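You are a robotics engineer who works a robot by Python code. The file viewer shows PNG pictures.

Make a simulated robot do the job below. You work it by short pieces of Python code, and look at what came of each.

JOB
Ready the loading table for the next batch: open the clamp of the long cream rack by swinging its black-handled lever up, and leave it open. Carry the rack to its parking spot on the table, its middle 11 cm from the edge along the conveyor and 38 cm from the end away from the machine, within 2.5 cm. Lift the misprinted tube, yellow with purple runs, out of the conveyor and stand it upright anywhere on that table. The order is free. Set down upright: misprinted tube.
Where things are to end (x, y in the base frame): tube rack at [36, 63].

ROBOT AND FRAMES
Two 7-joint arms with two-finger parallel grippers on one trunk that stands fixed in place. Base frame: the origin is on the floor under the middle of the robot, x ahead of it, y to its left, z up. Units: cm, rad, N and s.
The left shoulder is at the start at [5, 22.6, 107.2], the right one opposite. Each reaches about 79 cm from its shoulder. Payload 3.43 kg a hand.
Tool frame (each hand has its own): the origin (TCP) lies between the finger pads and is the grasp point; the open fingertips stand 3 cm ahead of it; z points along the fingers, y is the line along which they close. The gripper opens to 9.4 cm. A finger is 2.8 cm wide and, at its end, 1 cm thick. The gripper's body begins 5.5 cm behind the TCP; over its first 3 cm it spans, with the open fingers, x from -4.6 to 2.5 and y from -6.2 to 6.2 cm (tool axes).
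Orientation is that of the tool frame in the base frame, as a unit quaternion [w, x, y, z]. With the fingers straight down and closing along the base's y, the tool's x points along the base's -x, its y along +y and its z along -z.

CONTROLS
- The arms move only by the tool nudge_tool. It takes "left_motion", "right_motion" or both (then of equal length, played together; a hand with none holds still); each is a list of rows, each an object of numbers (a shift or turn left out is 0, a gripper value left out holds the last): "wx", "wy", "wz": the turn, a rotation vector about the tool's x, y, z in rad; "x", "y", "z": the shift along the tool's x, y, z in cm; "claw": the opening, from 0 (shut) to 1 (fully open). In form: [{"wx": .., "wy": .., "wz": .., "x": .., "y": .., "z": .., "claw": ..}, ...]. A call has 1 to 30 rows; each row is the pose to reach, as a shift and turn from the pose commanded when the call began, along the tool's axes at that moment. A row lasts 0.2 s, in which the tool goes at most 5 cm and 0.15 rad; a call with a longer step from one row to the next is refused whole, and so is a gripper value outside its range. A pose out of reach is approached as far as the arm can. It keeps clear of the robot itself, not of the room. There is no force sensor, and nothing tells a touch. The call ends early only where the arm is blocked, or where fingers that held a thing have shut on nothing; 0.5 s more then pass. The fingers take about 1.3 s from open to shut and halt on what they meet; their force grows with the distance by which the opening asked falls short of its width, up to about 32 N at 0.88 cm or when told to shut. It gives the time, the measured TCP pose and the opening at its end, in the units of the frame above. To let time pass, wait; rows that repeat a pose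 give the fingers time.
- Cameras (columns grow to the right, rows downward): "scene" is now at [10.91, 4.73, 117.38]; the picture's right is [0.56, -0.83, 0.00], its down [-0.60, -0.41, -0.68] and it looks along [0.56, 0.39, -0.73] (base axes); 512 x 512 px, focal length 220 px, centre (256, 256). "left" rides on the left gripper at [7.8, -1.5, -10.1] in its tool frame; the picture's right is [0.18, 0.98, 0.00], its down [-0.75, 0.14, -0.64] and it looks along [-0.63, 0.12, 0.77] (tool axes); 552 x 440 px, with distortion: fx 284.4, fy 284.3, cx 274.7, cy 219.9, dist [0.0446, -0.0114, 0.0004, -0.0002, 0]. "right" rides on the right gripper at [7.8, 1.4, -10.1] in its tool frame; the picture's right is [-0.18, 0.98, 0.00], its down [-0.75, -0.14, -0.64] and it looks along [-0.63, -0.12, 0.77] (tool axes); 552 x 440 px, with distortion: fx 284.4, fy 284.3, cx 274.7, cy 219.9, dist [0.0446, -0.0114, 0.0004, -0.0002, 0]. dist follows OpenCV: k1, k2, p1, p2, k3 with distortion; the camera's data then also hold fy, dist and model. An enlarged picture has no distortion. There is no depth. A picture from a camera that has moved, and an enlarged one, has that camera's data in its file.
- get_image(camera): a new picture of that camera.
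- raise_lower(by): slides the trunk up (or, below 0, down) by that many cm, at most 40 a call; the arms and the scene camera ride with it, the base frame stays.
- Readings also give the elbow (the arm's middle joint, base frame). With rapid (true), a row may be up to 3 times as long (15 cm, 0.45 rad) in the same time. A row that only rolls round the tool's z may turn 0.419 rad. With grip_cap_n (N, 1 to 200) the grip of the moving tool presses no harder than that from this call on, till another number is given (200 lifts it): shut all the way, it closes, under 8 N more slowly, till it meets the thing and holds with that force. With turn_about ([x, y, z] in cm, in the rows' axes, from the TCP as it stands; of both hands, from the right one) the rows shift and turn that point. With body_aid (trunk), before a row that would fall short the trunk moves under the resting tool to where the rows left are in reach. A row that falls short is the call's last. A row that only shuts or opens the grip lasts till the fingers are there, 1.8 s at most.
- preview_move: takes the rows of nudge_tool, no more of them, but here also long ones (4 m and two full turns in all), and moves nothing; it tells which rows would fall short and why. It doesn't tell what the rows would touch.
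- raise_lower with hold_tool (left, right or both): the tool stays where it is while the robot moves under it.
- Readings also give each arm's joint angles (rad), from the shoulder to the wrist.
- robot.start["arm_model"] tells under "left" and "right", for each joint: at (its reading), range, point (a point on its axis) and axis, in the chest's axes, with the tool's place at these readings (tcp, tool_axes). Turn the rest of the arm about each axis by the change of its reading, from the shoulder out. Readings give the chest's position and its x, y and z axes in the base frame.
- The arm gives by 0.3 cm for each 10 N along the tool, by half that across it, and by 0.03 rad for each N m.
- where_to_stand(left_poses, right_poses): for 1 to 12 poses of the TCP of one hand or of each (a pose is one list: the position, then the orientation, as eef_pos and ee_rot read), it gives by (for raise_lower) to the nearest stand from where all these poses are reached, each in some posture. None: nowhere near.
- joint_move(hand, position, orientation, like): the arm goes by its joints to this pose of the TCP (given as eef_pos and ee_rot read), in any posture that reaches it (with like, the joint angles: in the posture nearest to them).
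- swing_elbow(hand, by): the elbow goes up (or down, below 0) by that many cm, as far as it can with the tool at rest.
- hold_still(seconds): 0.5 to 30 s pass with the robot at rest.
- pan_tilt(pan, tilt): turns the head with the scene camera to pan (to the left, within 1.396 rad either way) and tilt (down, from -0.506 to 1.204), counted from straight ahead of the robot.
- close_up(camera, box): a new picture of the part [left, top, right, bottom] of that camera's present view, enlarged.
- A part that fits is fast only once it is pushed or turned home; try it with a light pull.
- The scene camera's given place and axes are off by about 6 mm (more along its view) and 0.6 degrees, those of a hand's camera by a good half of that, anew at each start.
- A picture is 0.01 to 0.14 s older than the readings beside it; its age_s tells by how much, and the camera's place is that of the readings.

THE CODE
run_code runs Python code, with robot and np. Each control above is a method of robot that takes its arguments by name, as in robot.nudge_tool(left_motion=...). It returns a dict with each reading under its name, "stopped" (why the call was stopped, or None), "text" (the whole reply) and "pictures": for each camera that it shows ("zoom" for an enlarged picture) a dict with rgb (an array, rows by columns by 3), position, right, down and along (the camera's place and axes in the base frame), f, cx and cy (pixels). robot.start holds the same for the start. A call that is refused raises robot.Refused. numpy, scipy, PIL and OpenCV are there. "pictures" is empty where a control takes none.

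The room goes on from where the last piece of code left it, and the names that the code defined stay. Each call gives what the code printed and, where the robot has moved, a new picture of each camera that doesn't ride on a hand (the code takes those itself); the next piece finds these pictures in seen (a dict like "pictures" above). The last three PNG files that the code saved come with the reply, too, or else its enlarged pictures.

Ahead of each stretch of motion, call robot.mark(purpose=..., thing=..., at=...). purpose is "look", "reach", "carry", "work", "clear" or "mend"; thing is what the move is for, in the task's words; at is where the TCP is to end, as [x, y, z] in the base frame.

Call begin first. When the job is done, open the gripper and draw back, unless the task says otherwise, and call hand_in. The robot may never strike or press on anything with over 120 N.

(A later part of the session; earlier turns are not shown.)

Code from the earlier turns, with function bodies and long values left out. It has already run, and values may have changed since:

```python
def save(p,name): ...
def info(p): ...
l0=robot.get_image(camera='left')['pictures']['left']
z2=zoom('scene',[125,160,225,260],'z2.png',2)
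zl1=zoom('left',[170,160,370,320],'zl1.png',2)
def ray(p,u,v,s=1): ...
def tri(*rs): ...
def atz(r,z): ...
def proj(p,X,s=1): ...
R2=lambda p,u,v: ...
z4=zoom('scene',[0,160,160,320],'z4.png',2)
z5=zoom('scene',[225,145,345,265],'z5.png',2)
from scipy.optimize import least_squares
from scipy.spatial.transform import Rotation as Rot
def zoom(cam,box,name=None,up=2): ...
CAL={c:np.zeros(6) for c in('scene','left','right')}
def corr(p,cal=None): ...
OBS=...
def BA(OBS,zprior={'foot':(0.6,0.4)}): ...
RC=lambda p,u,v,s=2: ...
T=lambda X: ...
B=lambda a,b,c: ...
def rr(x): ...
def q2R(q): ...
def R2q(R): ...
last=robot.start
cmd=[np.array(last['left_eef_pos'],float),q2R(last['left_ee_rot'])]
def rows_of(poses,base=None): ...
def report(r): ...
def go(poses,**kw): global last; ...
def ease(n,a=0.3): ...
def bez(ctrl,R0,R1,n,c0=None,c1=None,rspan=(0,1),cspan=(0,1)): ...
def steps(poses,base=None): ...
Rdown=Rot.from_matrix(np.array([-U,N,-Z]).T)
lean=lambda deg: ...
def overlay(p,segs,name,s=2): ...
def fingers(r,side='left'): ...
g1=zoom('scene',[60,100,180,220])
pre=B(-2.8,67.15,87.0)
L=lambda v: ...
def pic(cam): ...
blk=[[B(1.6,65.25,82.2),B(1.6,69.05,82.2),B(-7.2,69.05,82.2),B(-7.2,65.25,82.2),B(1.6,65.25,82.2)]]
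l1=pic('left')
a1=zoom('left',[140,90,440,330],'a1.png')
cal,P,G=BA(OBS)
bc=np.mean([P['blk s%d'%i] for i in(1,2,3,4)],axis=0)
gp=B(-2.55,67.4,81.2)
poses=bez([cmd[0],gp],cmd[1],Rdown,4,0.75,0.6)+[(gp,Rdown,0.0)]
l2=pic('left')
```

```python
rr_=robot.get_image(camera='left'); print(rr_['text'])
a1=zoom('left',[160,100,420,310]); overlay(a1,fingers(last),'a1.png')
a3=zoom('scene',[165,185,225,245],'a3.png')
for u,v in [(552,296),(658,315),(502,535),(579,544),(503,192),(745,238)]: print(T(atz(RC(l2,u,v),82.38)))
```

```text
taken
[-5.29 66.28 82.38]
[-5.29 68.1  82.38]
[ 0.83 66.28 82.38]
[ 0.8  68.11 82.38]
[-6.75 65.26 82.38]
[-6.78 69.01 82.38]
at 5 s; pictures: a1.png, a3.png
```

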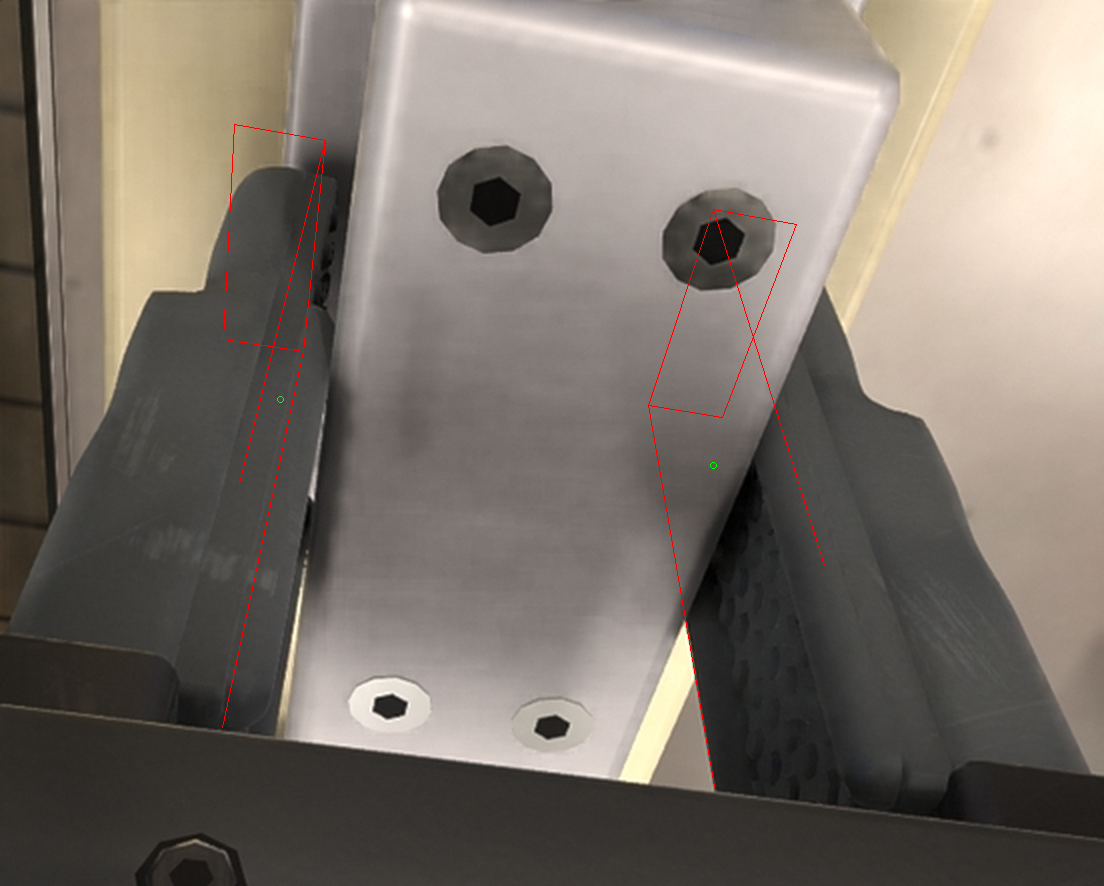

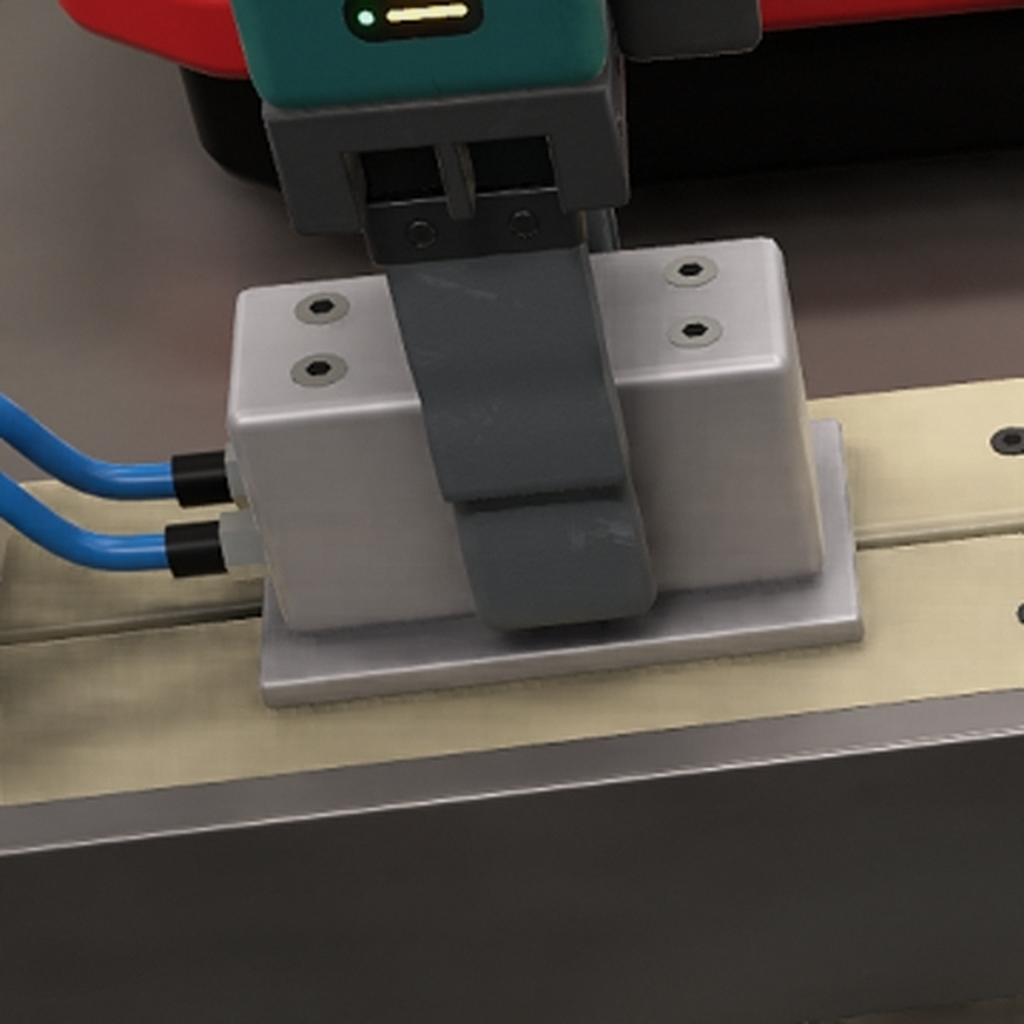

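```python
place=B(-19.65,70.1,81.2)
robot.mark(purpose='carry',thing='long cream rack',at=L(place))
up=gp+B(-0.8,0.3,3.3)
poses=bez([gp,gp+[0,0,2.4],up],Rdown,Rdown,5)
r=go(poses)
l3=pic('left'); overlay(l3,[],'l3.png')
a2=zoom('scene',[50,100,330,330],'a2.png')
a3=zoom('scene',[50,180,150,280],'a3.png')
```

```text
stopped None t 6.6 tcp [45.58 49.85 83.55] T [-3.47 67.46 83.55] err [-0.12 -0.24 -0.95] roterr deg [-0.13  0.32  0.2 ] grip 3.99
 q [-0.948, 2.091, 0.438, 1.356, 2.025, -1.114, -0.763] elbow [18.92, 48.52, 114.79] chest [0.16, 0.02, 107.14]
at 7 s; pictures: scene, l3.png, a2.png, a3.png
```

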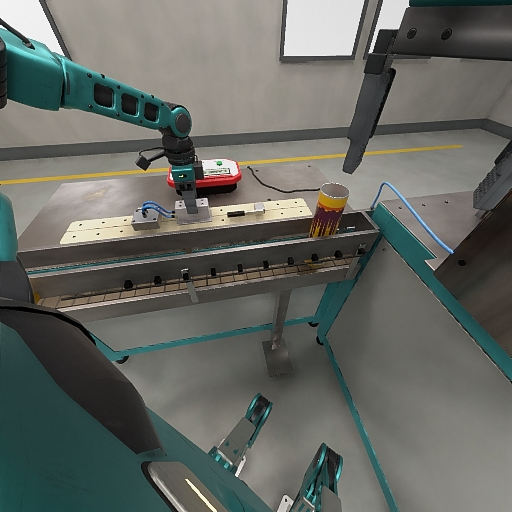

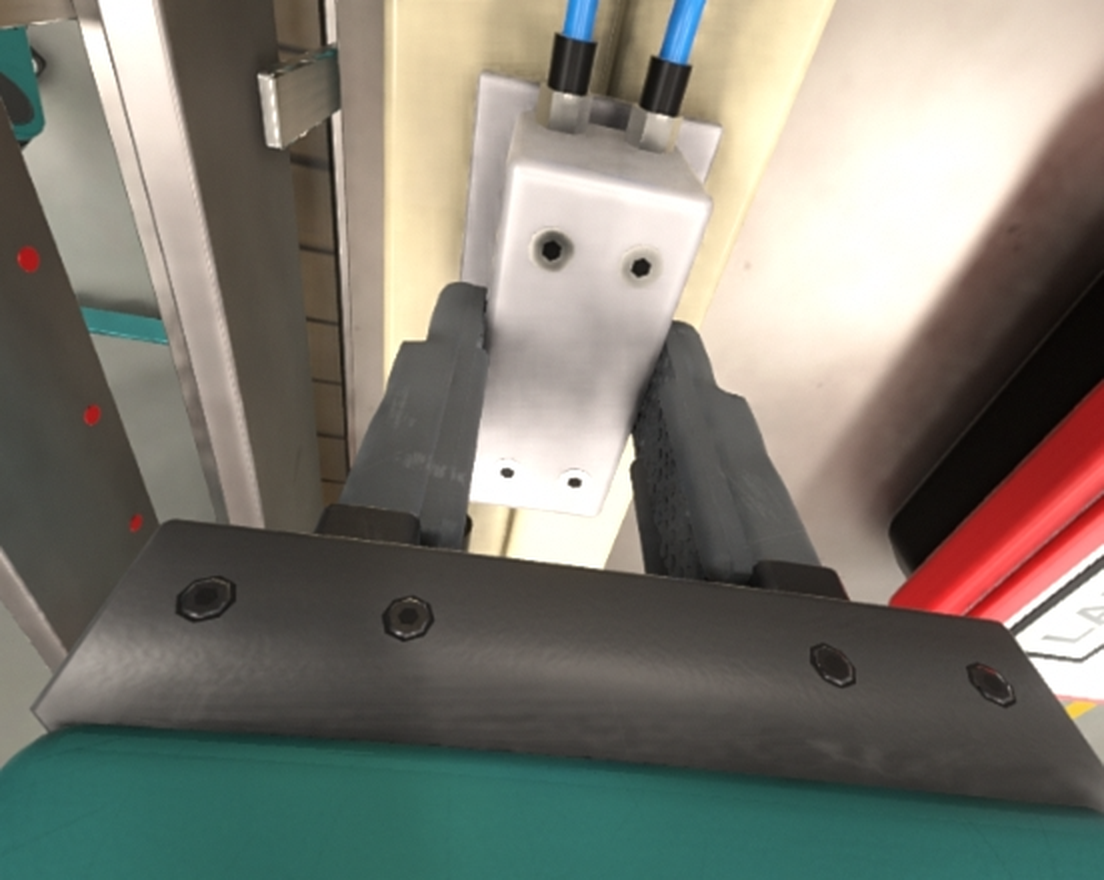

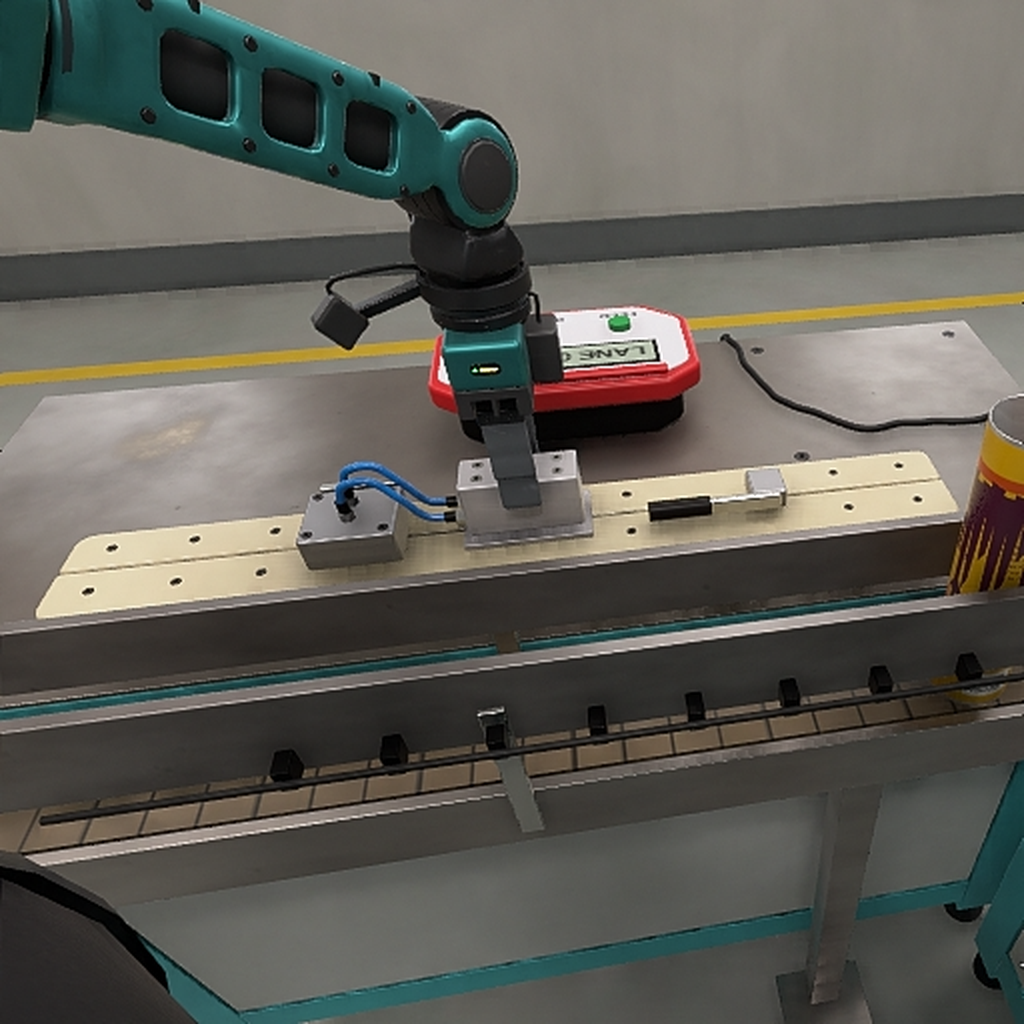

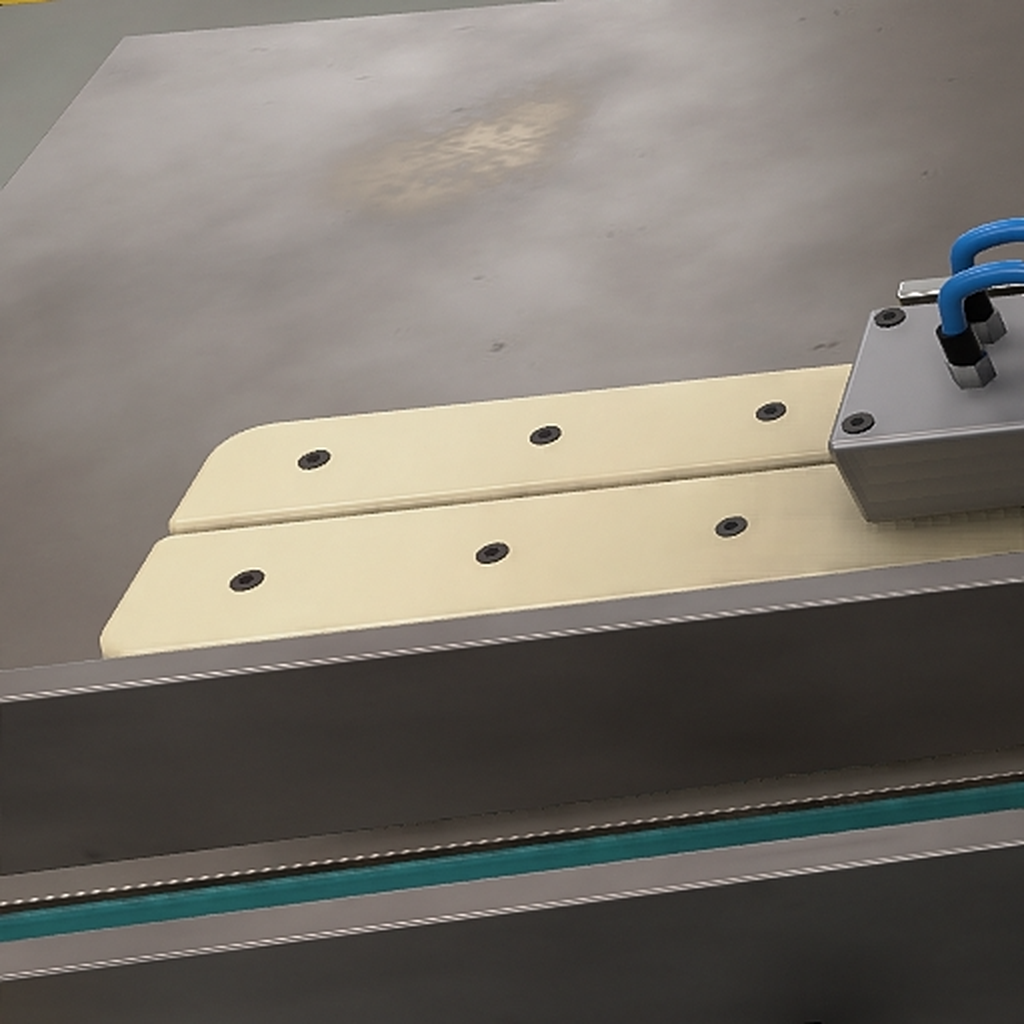

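```python
zr=G['rack']; zt=G['table']
M={k:P[k].copy() for k in P if k.startswith(('screw','blk','valve','hinge','handle','lever'))}
for nm,p,u,v in [('screwE far',z4,535,421),('screwE near',z4,494,497),('screwF far',z5,627,492),('screwF near',z5,672,571),('screwB far',z5,474,509),('endL',z4,444,467),('endR',z5,725,526)]:
    M[nm]=atz(RC(p,u,v),zr)
mc=(M['endL']+M['endR'])/2; print('rack centre',mc,T(mc))
def fitrack(obs,x0=None,planar=False):
    def res(x):
        R=Rot.from_rotvec(x[3:]); r=np.concatenate([proj(corr(p),mc+x[:3]+R.apply(M[k]-mc),2)-[u,v] for k,p,u,v in obs])
        return np.r_[r,x[2]*300,x[3:5]*3000] if planar else r
    s=least_squares(res,np.zeros(6) if x0 is None else x0)
    print('shift',T(s.x[:3]),'rot deg',np.degrees(T(s.x[3:])),'rms',np.sqrt(np.mean(s.fun**2)).round(2),'centre',mc+s.x[:3],T(mc+s.x[:3]))
    return s.x
so=[('screwE far',a3,314,459),('screwE near',a3,247,580),('screwD far',a3,545,435),('screwD near',a3,492,552),('screwC far',a3,771,411),('screwC near',a3,731,526),('valve s1',a3,857,422),('valve s2',a3,889,317),
('screwF far',a2,898,465),('screwF near',a2,917,499),('screwB far',a2,833,472),('screwB near',a2,848,507),('screwA far',a2,626,494),('screwA near',a2,631,531)]
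lo=[('blk s1',l3,551,249),('blk s2',l3,641,267),('blk s3',l3,507,472),('blk s4',l3,574,482)]
fitrack(so); x=fitrack(so+lo)
```

```text
rack centre [46.02 48.75 77.26] [-2.38 67.   77.26]
shift [-0.89  0.53 -0.04] rot deg [-0.02 -0.   -0.15] rms 0.48 centre [45.77 49.76 77.21] [-3.27 67.53 77.21]
shift [-0.76  0.35  0.11] rot deg [-0.05  0.02 -0.08] rms 1.16 centre [45.73 49.54 77.36] [-3.14 67.34 77.36]
at 7 s; pictures: none, as the robot has not moved
```

```python
up2=cmd[0]+B(-0.3,0.1,0.8)
r=go(bez([cmd[0],up2],Rdown,Rdown,3))
l4=pic('left'); overlay(l4,[],'l4.png')
a3=zoom('scene',[50,180,150,280],'a3.png')
a2=zoom('scene',[225,160,325,260],'a2.png')
```

```text
stopped None t 7.8 tcp [45.59 50.17 83.89] T [-3.69 67.69 83.89] err [-0.04 -0.11 -1.41] roterr deg [-0.19  0.17  0.1 ] grip 3.99
 q [-0.929, 2.082, 0.436, 1.356, 2.021, -1.129, -0.771] elbow [18.47, 48.71, 114.86] chest [0.24, 0.18, 107.15]
at 8 s; pictures: scene, l4.png, a3.png, a2.png
```

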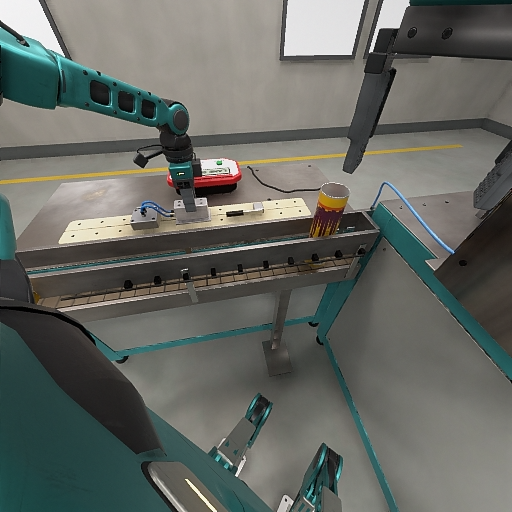

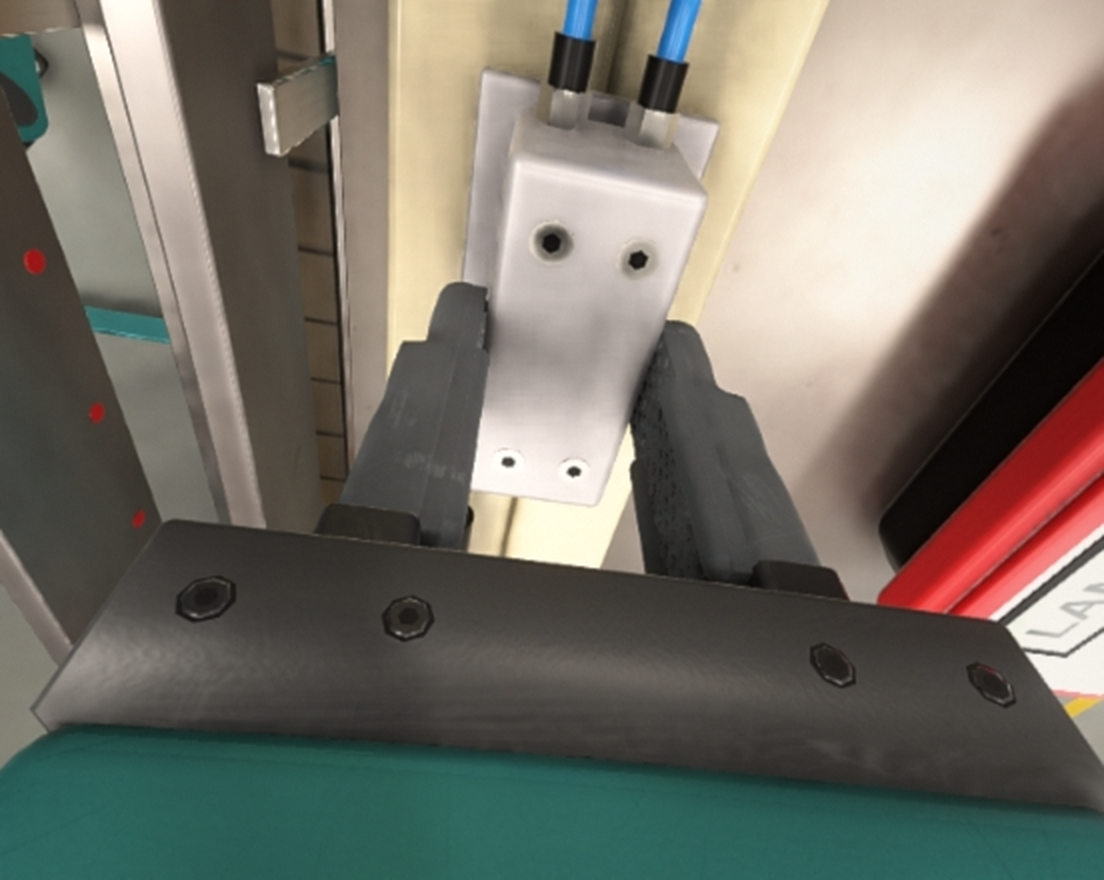

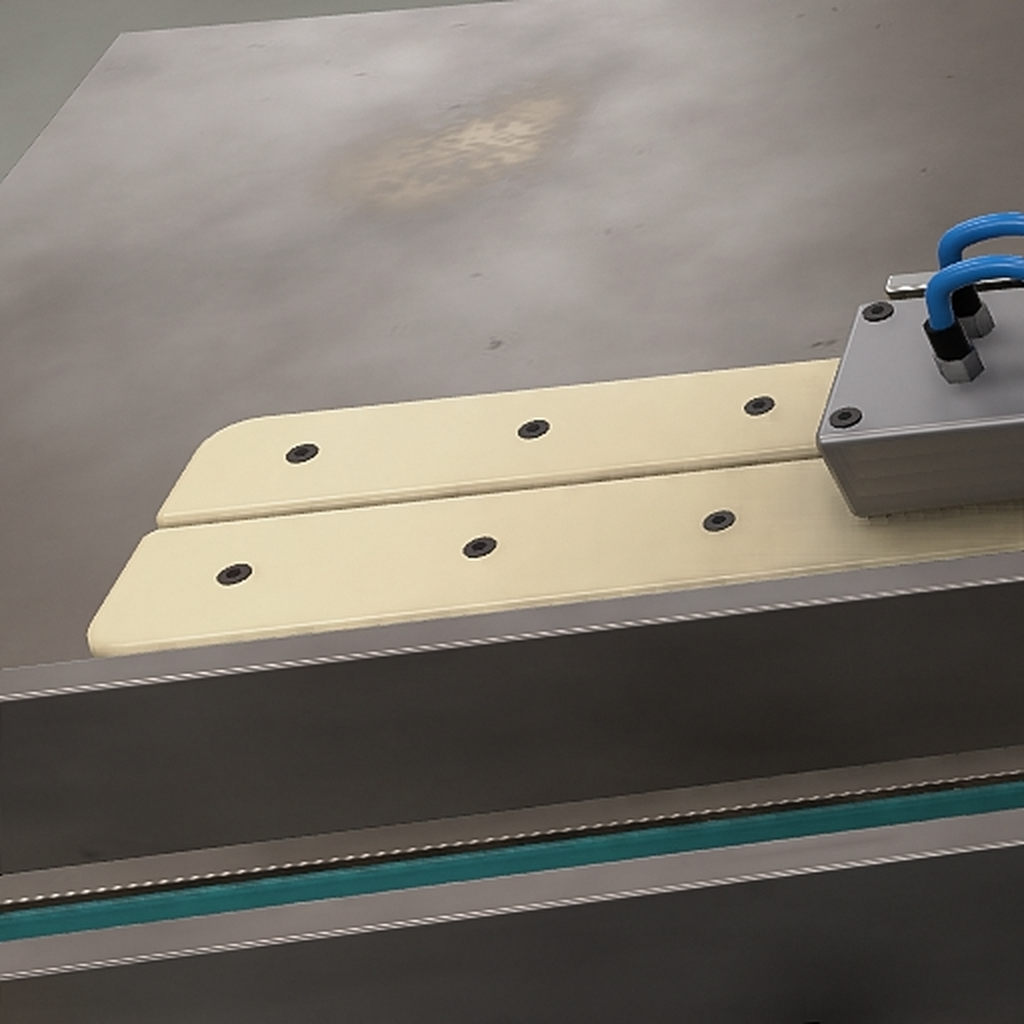

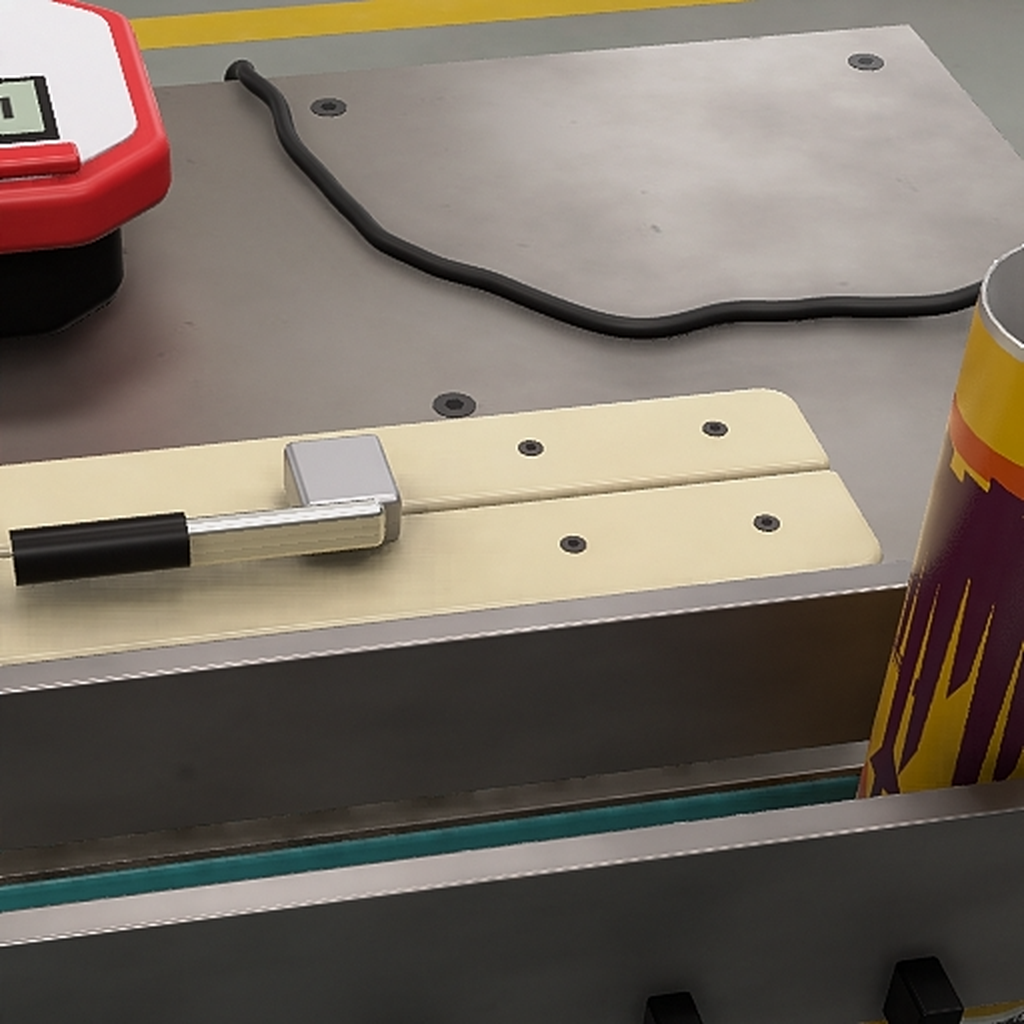

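```python
print(last['text'])
so=[('screwE far',a3,302,453),('screwE near',a3,234,574),('screwD far',a3,533,429),('screwD near',a3,480,547),('screwC far',a3,759,405),('screwC near',a3,719,520),('valve s1',a3,845,417),('valve s2',a3,877,312),
('screwF far',a2,715,428),('screwF near',a2,766,523),('screwB far',a2,530,448),('screwB near',a2,573,544)]
lo=[('blk s1',l4,551,243),('blk s2',l4,638,259),('blk s3',l4,508,462),('blk s4',l4,574,471)]
fitrack(so); x=fitrack(so+lo)
for p,pp in((l2,[(552,296),(658,315),(502,535),(579,544)]),(l3,[(551,249),(641,267),(507,472),(574,482)]),(l4,[(551,243),(638,259),(508,462),(574,471)])):
    s=least_squares(lambda x:np.concatenate([proj(corr(p),M['blk s%d'%(i+1)]+x,2)-pp[i] for i in range(4)]),np.zeros(3)); print(T(s.x),T(p['position']),np.abs(s.fun).max())
print('table mark',proj(corr(a3),P['table mark'],2),(824,343),'table screw',proj(corr(a2),P['table screw'],2),(454,405))
```

```text
clock: 7.8
left_eef_pos: [45.59, 50.17, 83.89]
left_ee_rot: [-0.002, 0.385, 0.923, -0.001]
left_grip_width: 3.99
left_joint angles: [-0.929, 2.082, 0.436, 1.356, 2.021, -1.129, -0.771]
left_elbow: [18.47, 48.71, 114.86]
right_eef_pos: [34.67, 4.3, 110.34]
right_ee_rot: [-0.001, 0.0, 1.0, -0.001]
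right_grip_width: 9.41
right_joint angles: [2.22, 0.136, -1.576, 1.553, -0.927, 1.658, -1.695]
right_elbow: [29.34, -24.66, 125.23]
left joints allow a turn about the tool's z of: [2.269, -4.189]
trunk travel left (down, up): [-9.9, 16.8]
chest position: [0.24, 0.18, 107.15]
chest axes: [[1.0, 0.0, -0.0022], [0.0, 1.0, -0.0025], [0.0022, 0.0025, 1.0]]
head pan, tilt: [0.6, 0.819]
shift [-1.17  0.69 -0.02] rot deg [ 0.09  0.02 -0.22] rms 0.57 centre [45.69 50.07 77.23] [-3.55 67.69 77.23]
shift [-1.03  0.57  0.06] rot deg [0.65 0.28 0.13] rms 2.09 centre [45.71 49.89 77.31] [-3.4  67.57 77.31]
[ 0.16 -0.08  0.04] [-9.95 65.6  91.39] 0.46164318669980275
[-0.72  0.36  0.08] [-10.91  66.02  93.66] 1.138199825800939
[-0.93  0.5   0.04] [-11.18  66.16  94.06] 0.5528809166448809
table mark [822.46 342.65] (824, 343) table screw [453.81 404.88] (454, 405)
at 8 s; pictures: none, as the robot has not moved
```

```python
AM=robot.start['arm_model']
def FK(q,side='left',allp=False):
    m=AM[side]; Rm=Rot.identity(); t=np.zeros(3); pts=[];axs=[]
    for i in range(7):
        p=np.array(m['point'][i]); a=np.array(m['axis'][i]); a=a/np.linalg.norm(a)
        pts.append(Rm.apply(p)+t); axs.append(Rm.apply(a))
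        Q=Rot.from_rotvec(a*(q[i]-m['at'][i]))
        t=Rm.apply(p-Q.apply(p))+t; Rm=Rm*Q
    tcp=Rm.apply(m['tcp'])+t; Rt=Rm*Rot.from_matrix(np.array(m['tool_axes']).T)
    return (tcp,Rt,pts,axs) if allp else (tcp,Rt)
D=[([0.579,1.993,-0.264,2.199,2.065,-1.634,0.469],[27,38.98,102.12],[0.02,0.02,107.14],np.array([27,38.98,102.12])),
([-0.846,2.094,0.428,1.386,2.028,-1.19,-0.745],[45.69,48.89,87.06],[0.02,0.02,107.14],pre),
([-1.03,2.122,0.454,1.344,2.044,-1.049,-0.752],[46.01,48.67,81.33],[-0.07,-0.19,107.2],gp),
([-0.948,2.091,0.438,1.356,2.025,-1.114,-0.763],[45.58,49.85,83.55],[0.16,0.02,107.14],up),
([-0.929,2.082,0.436,1.356,2.021,-1.129,-0.771],[45.59,50.17,83.89],[0.24,0.18,107.15],up2)]
for q,p,c,cm in D:
    f=FK(q)[0]+[0,0,107.2]; print('FK',T(f),'meas-FK',T(np.array(p)-f),'FK-cmd',T(f-cm))
```

```text
FK [ -8.66  46.47 102.13] meas-FK [-0.12  0.12 -0.01] FK-cmd [ 0.12 -0.12  0.01]
FK [-2.69 66.86 87.2 ] meas-FK [-0.01  0.   -0.14] FK-cmd [ 0.11 -0.29  0.2 ]
FK [-2.38 67.03 81.26] meas-FK [ 0.05 -0.09  0.07] FK-cmd [ 0.17 -0.37  0.06]
FK [-3.41 67.32 83.62] meas-FK [-0.06  0.14 -0.07] FK-cmd [-0.06 -0.38 -0.88]
FK [-3.68 67.45 84.2 ] meas-FK [-0.01  0.24 -0.31] FK-cmd [-0.03 -0.35 -1.1 ]
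at 8 s; pictures: none, as the robot has not moved
```

```python
r=robot.hold_still(seconds=1.0); last=r; report(r); print(r['chest axes'])
f=FK(r['left_joint angles'])[0]+[0,0,107.2]; print('FK-cmd',T(f-cmd[0]))
l5=pic('left'); overlay(l5,[],'l5.png')
def darkc(p,u,v,rad=7):
    g=np.asarray(p['rgb']).astype(float).mean(2); u/=2; v/=2
    for _ in range(4):
        y,x=np.mgrid[int(v)-rad:int(v)+rad+1,int(u)-rad:int(u)+rad+1]; w=g[y,x]; w=np.clip(w.min()+45-w,0,None)
        u=(w*(x+.5)).sum()/w.sum(); v=(w*(y+.5)).sum()/w.sum()
    return np.array([2*u,2*v])
for p in (l3,l4,l5): print([darkc(p,*a) for a in [(551,243),(638,259),(508,462),(574,471)]])
```

```text
stopped None t 8.8 tcp [45.59 50.17 83.9 ] T [-3.69 67.69 83.9 ] err [-0.04 -0.11 -1.4 ] roterr deg [-0.19  0.17  0.1 ] grip 3.99
 q [-0.93, 2.082, 0.436, 1.356, 2.021, -1.129, -0.771] elbow [18.85, 48.53, 114.78] chest [0.23, 0.17, 107.15]
[[1.0, 0.0, -0.0021], [0.0, 1.0, -0.0025], [0.0021, 0.0025, 1.0]]
FK-cmd [-0.05 -0.36 -1.14]
[array([551.73, 250.29]), array([640.91, 267.82]), array([507.24, 472.99]), array([574.8 , 482.79])]
[array([551.61, 242.88]), array([637.94, 260.29]), array([508.46, 462.07]), array([574.2 , 471.69])]
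[array([551.5, 242.8]), array([637.89, 260.13]), array([508.41, 461.99]), array([574.12, 471.59])]
at 9 s; pictures: scene, l5.png
```

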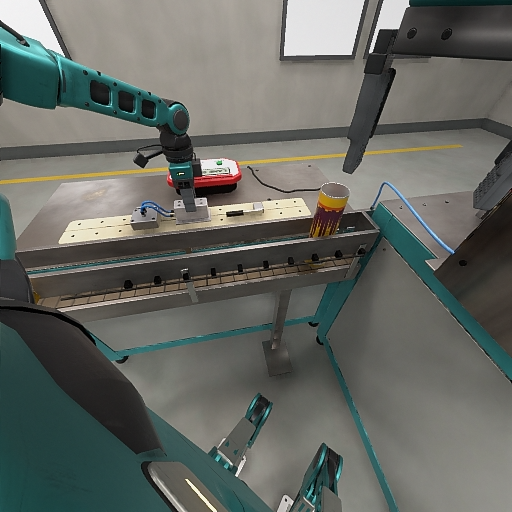

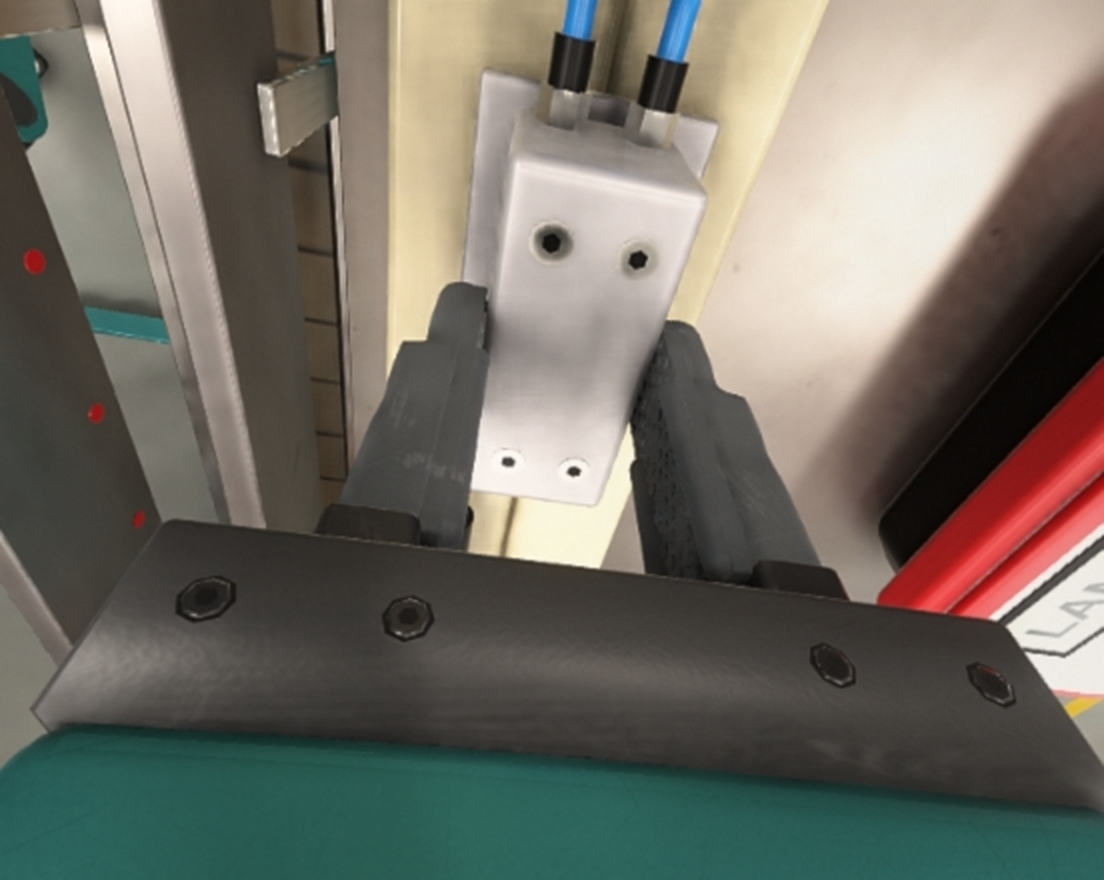

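```python
for p,pp in((l2,[(552,296),(658,315),(502,535),(579,544)]),(l3,[(551,249),(641,267),(507,472),(574,482)]),(l4,[(551,243),(638,259),(508,462),(574,471)]),(l5,[(551,243),(638,259),(508,462),(574,471)])):
    pp=[darkc(p,*a,rad=8) for a in pp]
    q=dict(l2); # same camera pose => motion relative to hand
    s=least_squares(lambda x:np.concatenate([proj(corr(q),M['blk s%d'%(i+1)]+x,2)-pp[i] for i in range(4)]),np.zeros(3)); print(np.round(T(s.x),3).tolist(),np.abs(s.fun).max())
b1=zoom('left',[100,0,290,190],'b1.png')
b2=zoom('left',[300,0,552,260],'b2.png')
b3=zoom('scene',[0,170,180,330],'b3.png')
```

```text
[0.172, -0.062, 0.03] 0.2964869667587209
[0.274, -0.074, -2.16] 0.774488209541687
[0.313, -0.068, -2.632] 0.7434751773054131
[0.311, -0.07, -2.634] 0.768935331011221
at 9 s; pictures: b1.png, b2.png, b3.png
```

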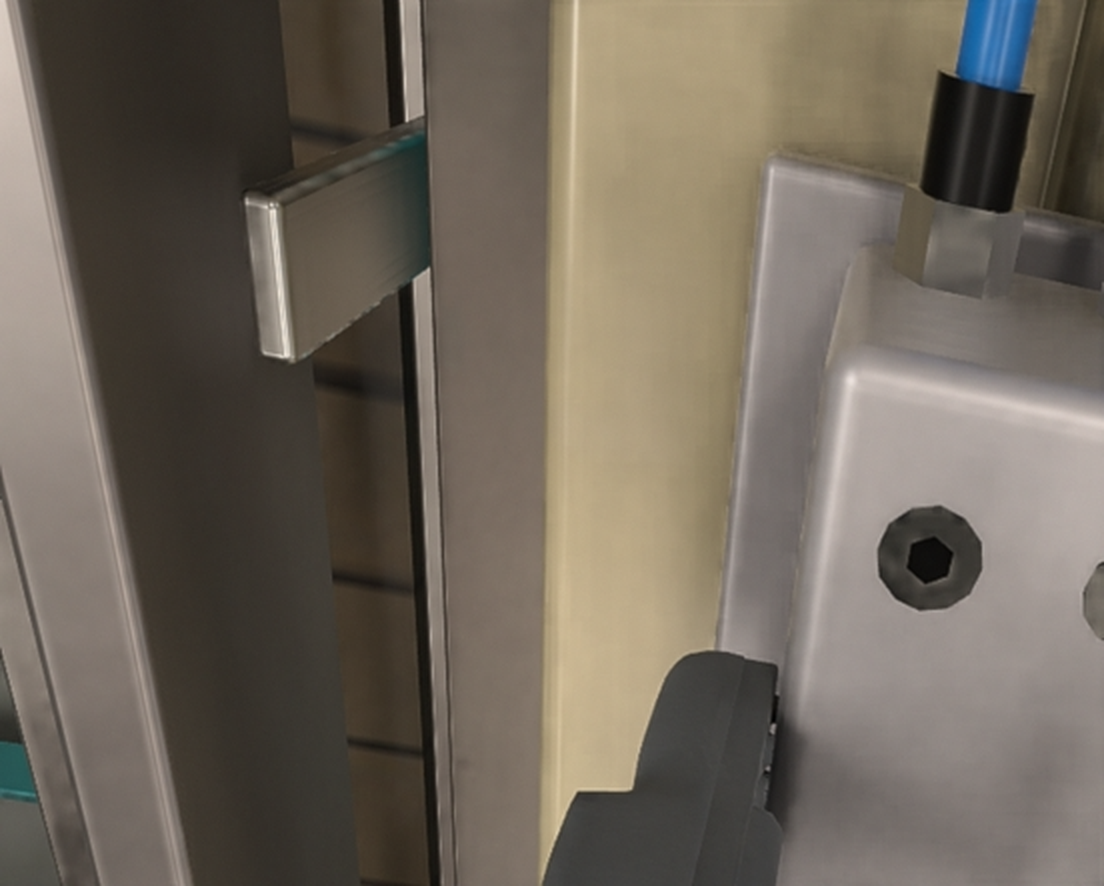

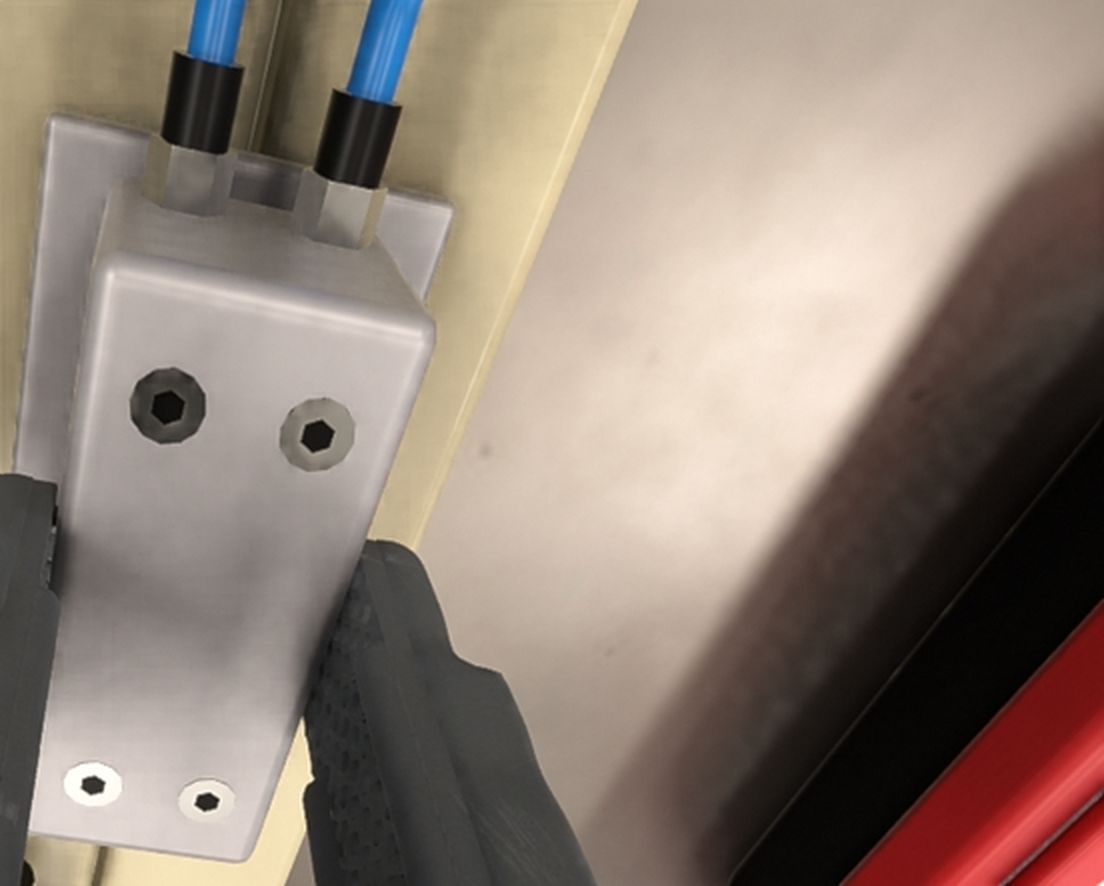

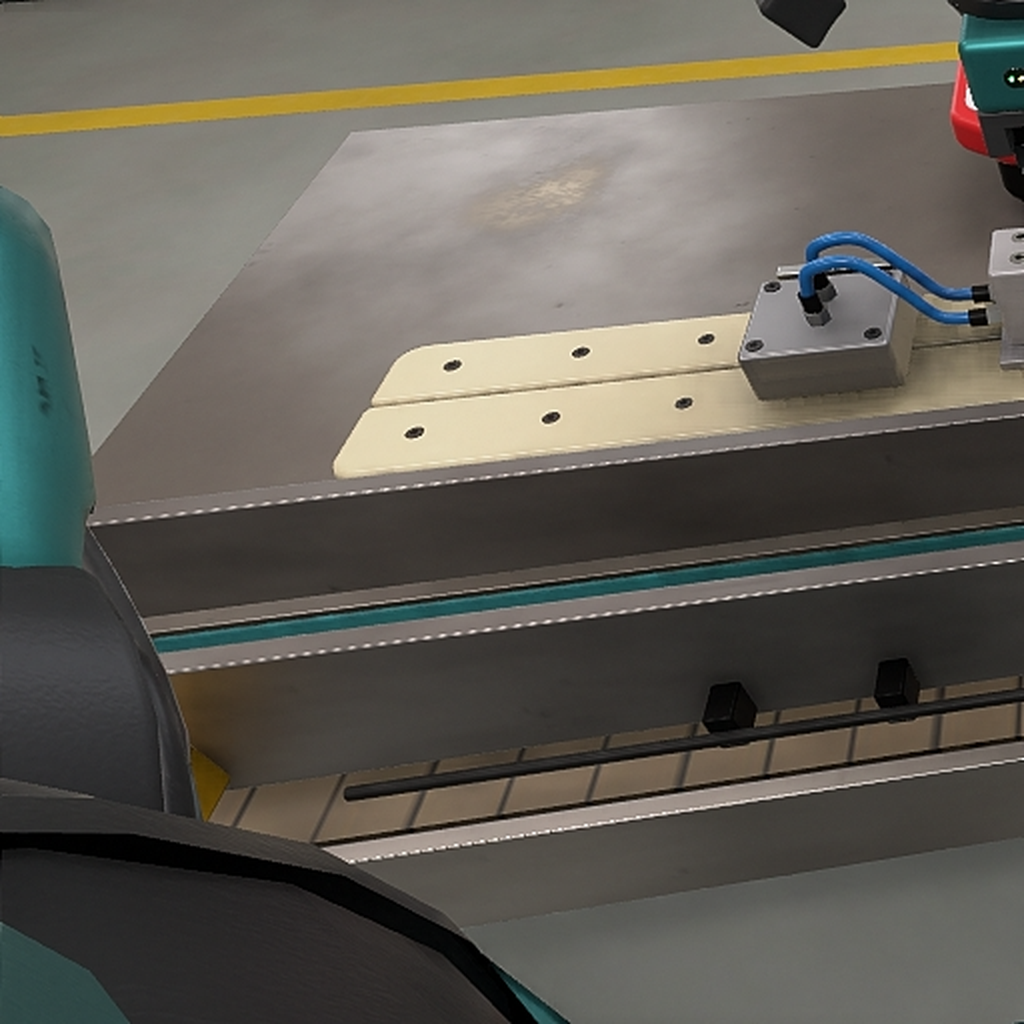

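```python
up3=cmd[0]+[0,0,0.5]
r=go(bez([cmd[0],up3],Rdown,Rdown,5,0,0),grip_cap_n=200); print(r['chest axes'])
f=FK(r['left_joint angles'])[0]+[0,0,107.2]; print('FK-cmd',T(f-cmd[0]))
l6=pic('left'); overlay(l6,[],'l6.png')
def slip(p,pp):
    pp=[darkc(p,*a,rad=8) for a in pp]
    s=least_squares(lambda x:np.concatenate([proj(corr(l2),M['blk s%d'%(i+1)]+x,2)-pp[i] for i in range(4)]),np.zeros(3))
    s2=least_squares(lambda x:np.concatenate([proj(corr(p),M['blk s%d'%(i+1)]+x,2)-pp[i] for i in range(4)]),np.zeros(3))
    print('in hand',np.round(T(s.x),3).tolist(),'world',T(s2.x),np.abs(s.fun).max()); return pp
pp=slip(l6,[(551,240),(637,256),(508,457),(574,466)])
```

```text
stopped None t 9.9 tcp [45.74 50.3  84.35] T [-3.68 67.89 84.35] err [-0.03  0.09 -1.45] roterr deg [-0.34  0.23  0.2 ] grip 3.98
 q [-0.923, 2.084, 0.438, 1.347, 2.026, -1.141, -0.777] elbow [18.66, 48.71, 115.35] chest [0.24, 0.18, 107.15]
[[1.0, 0.0, -0.0022], [0.0, 1.0, -0.0026], [0.0022, 0.0026, 1.0]]
FK-cmd [-0.04 -0.17 -1.16]
in hand [0.315, -0.076, -3.078] world [-1.06  0.67 -0.03] 0.7580143131062869
at 10 s; pictures: scene, l6.png
```

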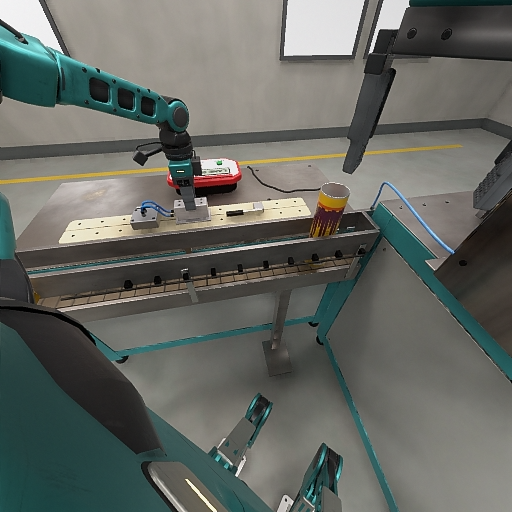

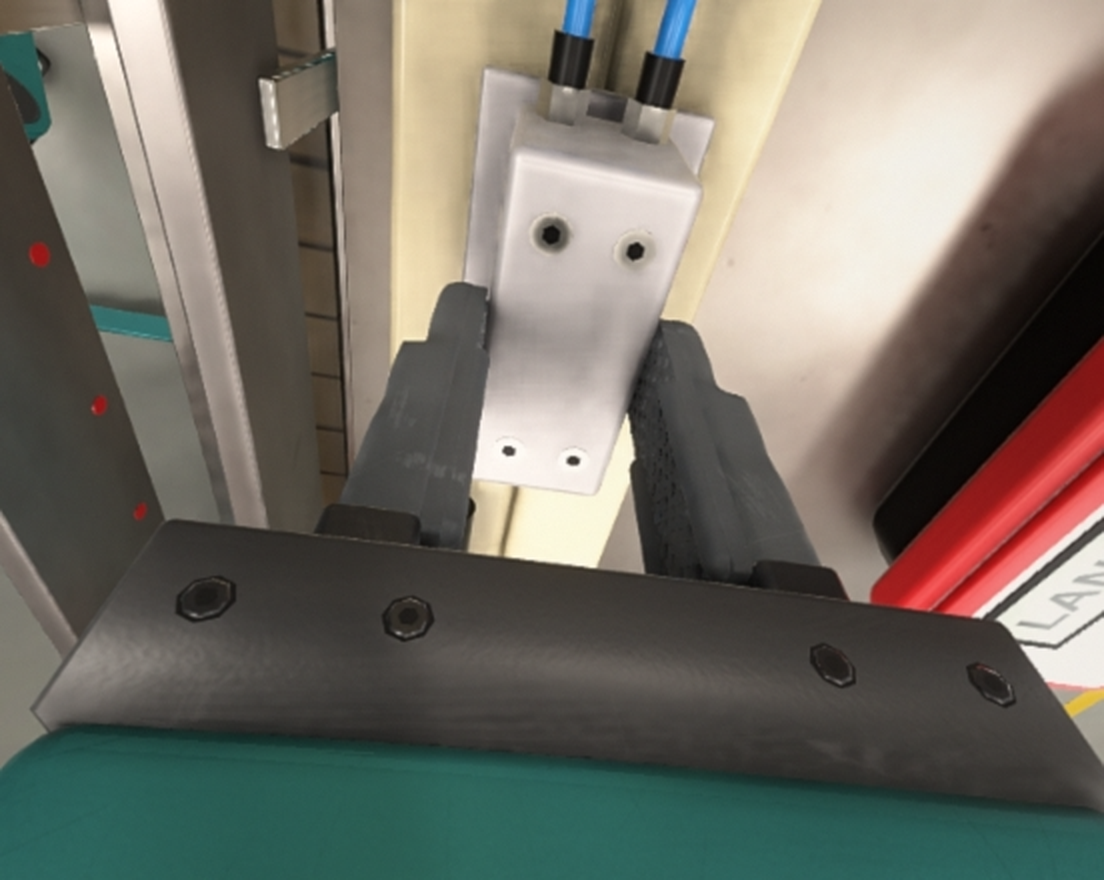

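```python
aa=OBS['blk s1'][1][-1][0]
p_=np.array([45.69,48.89,87.06]); 
# tool frame from the camera's own axes
Mc=np.array([aa['right'],aa['down'],aa['along']]).T; Mc0=np.array([l0['right'],l0['down'],l0['along']]).T
R_=Rot.from_matrix(Mc@Mc0.T)*q2R(robot.start['left_ee_rot'])
for nm,u,v,y in [('tip near',812,276,3.56),('tip far',744,436,3.56),('rib end near',836,398,3.45),('rib end far',766,539,3.4)]:
    o,d=RC(aa,u,v); o=R_.inv().apply(o-p_); d=R_.inv().apply(d); print(nm,o+d*(y-o[1])/d[1])
p_=np.array(robot.start['left_eef_pos']);R_=q2R(robot.start['left_ee_rot'])
for nm,u,v,y in [('tip',416,703,4.7),('tip',541,647,4.7),('rib end',352,571,4.6),('rib end',474,526,4.6)]:
    o,d=RC(g1,u,v); o=R_.inv().apply(o-p_); d=R_.inv().apply(d); print(nm,o+d*(y-o[1])/d[1])
```

```text
tip near [1.62 3.56 1.62]
tip far [-0.91  3.56  1.6 ]
rib end near [ 1.29  3.45 -0.53]
rib end far [-0.83  3.4  -0.59]
tip [1.08 4.7  2.75]
tip [-1.58  4.7   2.73]
rib end [1.04 4.6  0.16]
rib end [-1.34  4.6   0.2 ]
at 10 s; pictures: none, as the robot has not moved
```

```python
c=cmd[0].copy(); cu=T(c)
g2=B(cu[0]+0.1,cu[1],83.1)
robot.mark(purpose='mend',thing='long cream rack',at=L(g2))
poses=[(B(cu[0],cu[1],85.1),Rdown,0),(B(cu[0],cu[1],84.5),Rdown,0),(B(cu[0],cu[1],84.25),Rdown,0),(B(cu[0],cu[1],84.25),Rdown,0.54),
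 (B(cu[0]+.05,cu[1],83.6),Rdown,0.54),(g2,Rdown,0.54),(g2,Rdown,0.54),(g2,Rdown,0.0)]
r=go(poses); print(r['chest axes'])
f=FK(r['left_joint angles'])[0]+[0,0,107.2]; print('FK-cmd',T(f-cmd[0]))
l7=pic('left'); overlay(l7,[],'l7.png')
pp=slip(l7,[(551,255),(643,273),(506,480),(575,490)])
```

```text
stopped None t 12.4 tcp [45.85 50.05 82.96] T [-3.42 67.79 82.96] err [ 0.13 -0.01 -0.14] roterr deg [0.36 0.03 0.2 ] grip 4.01
 q [-0.976, 2.094, 0.449, 1.337, 2.028, -1.096, -0.775] elbow [19.22, 48.45, 114.69] chest [-0.07, 0.01, 107.09]
[[1.0, 0.0, 0.0], [0.0, 1.0, -0.0001], [0.0, 0.0001, 1.0]]
FK-cmd [ 0.15 -0.06 -0.07]
in hand [0.031, -0.058, -1.719] world [-1.1   0.82  0.04] 0.9362355891212246
at 12 s; pictures: scene, l7.png
```

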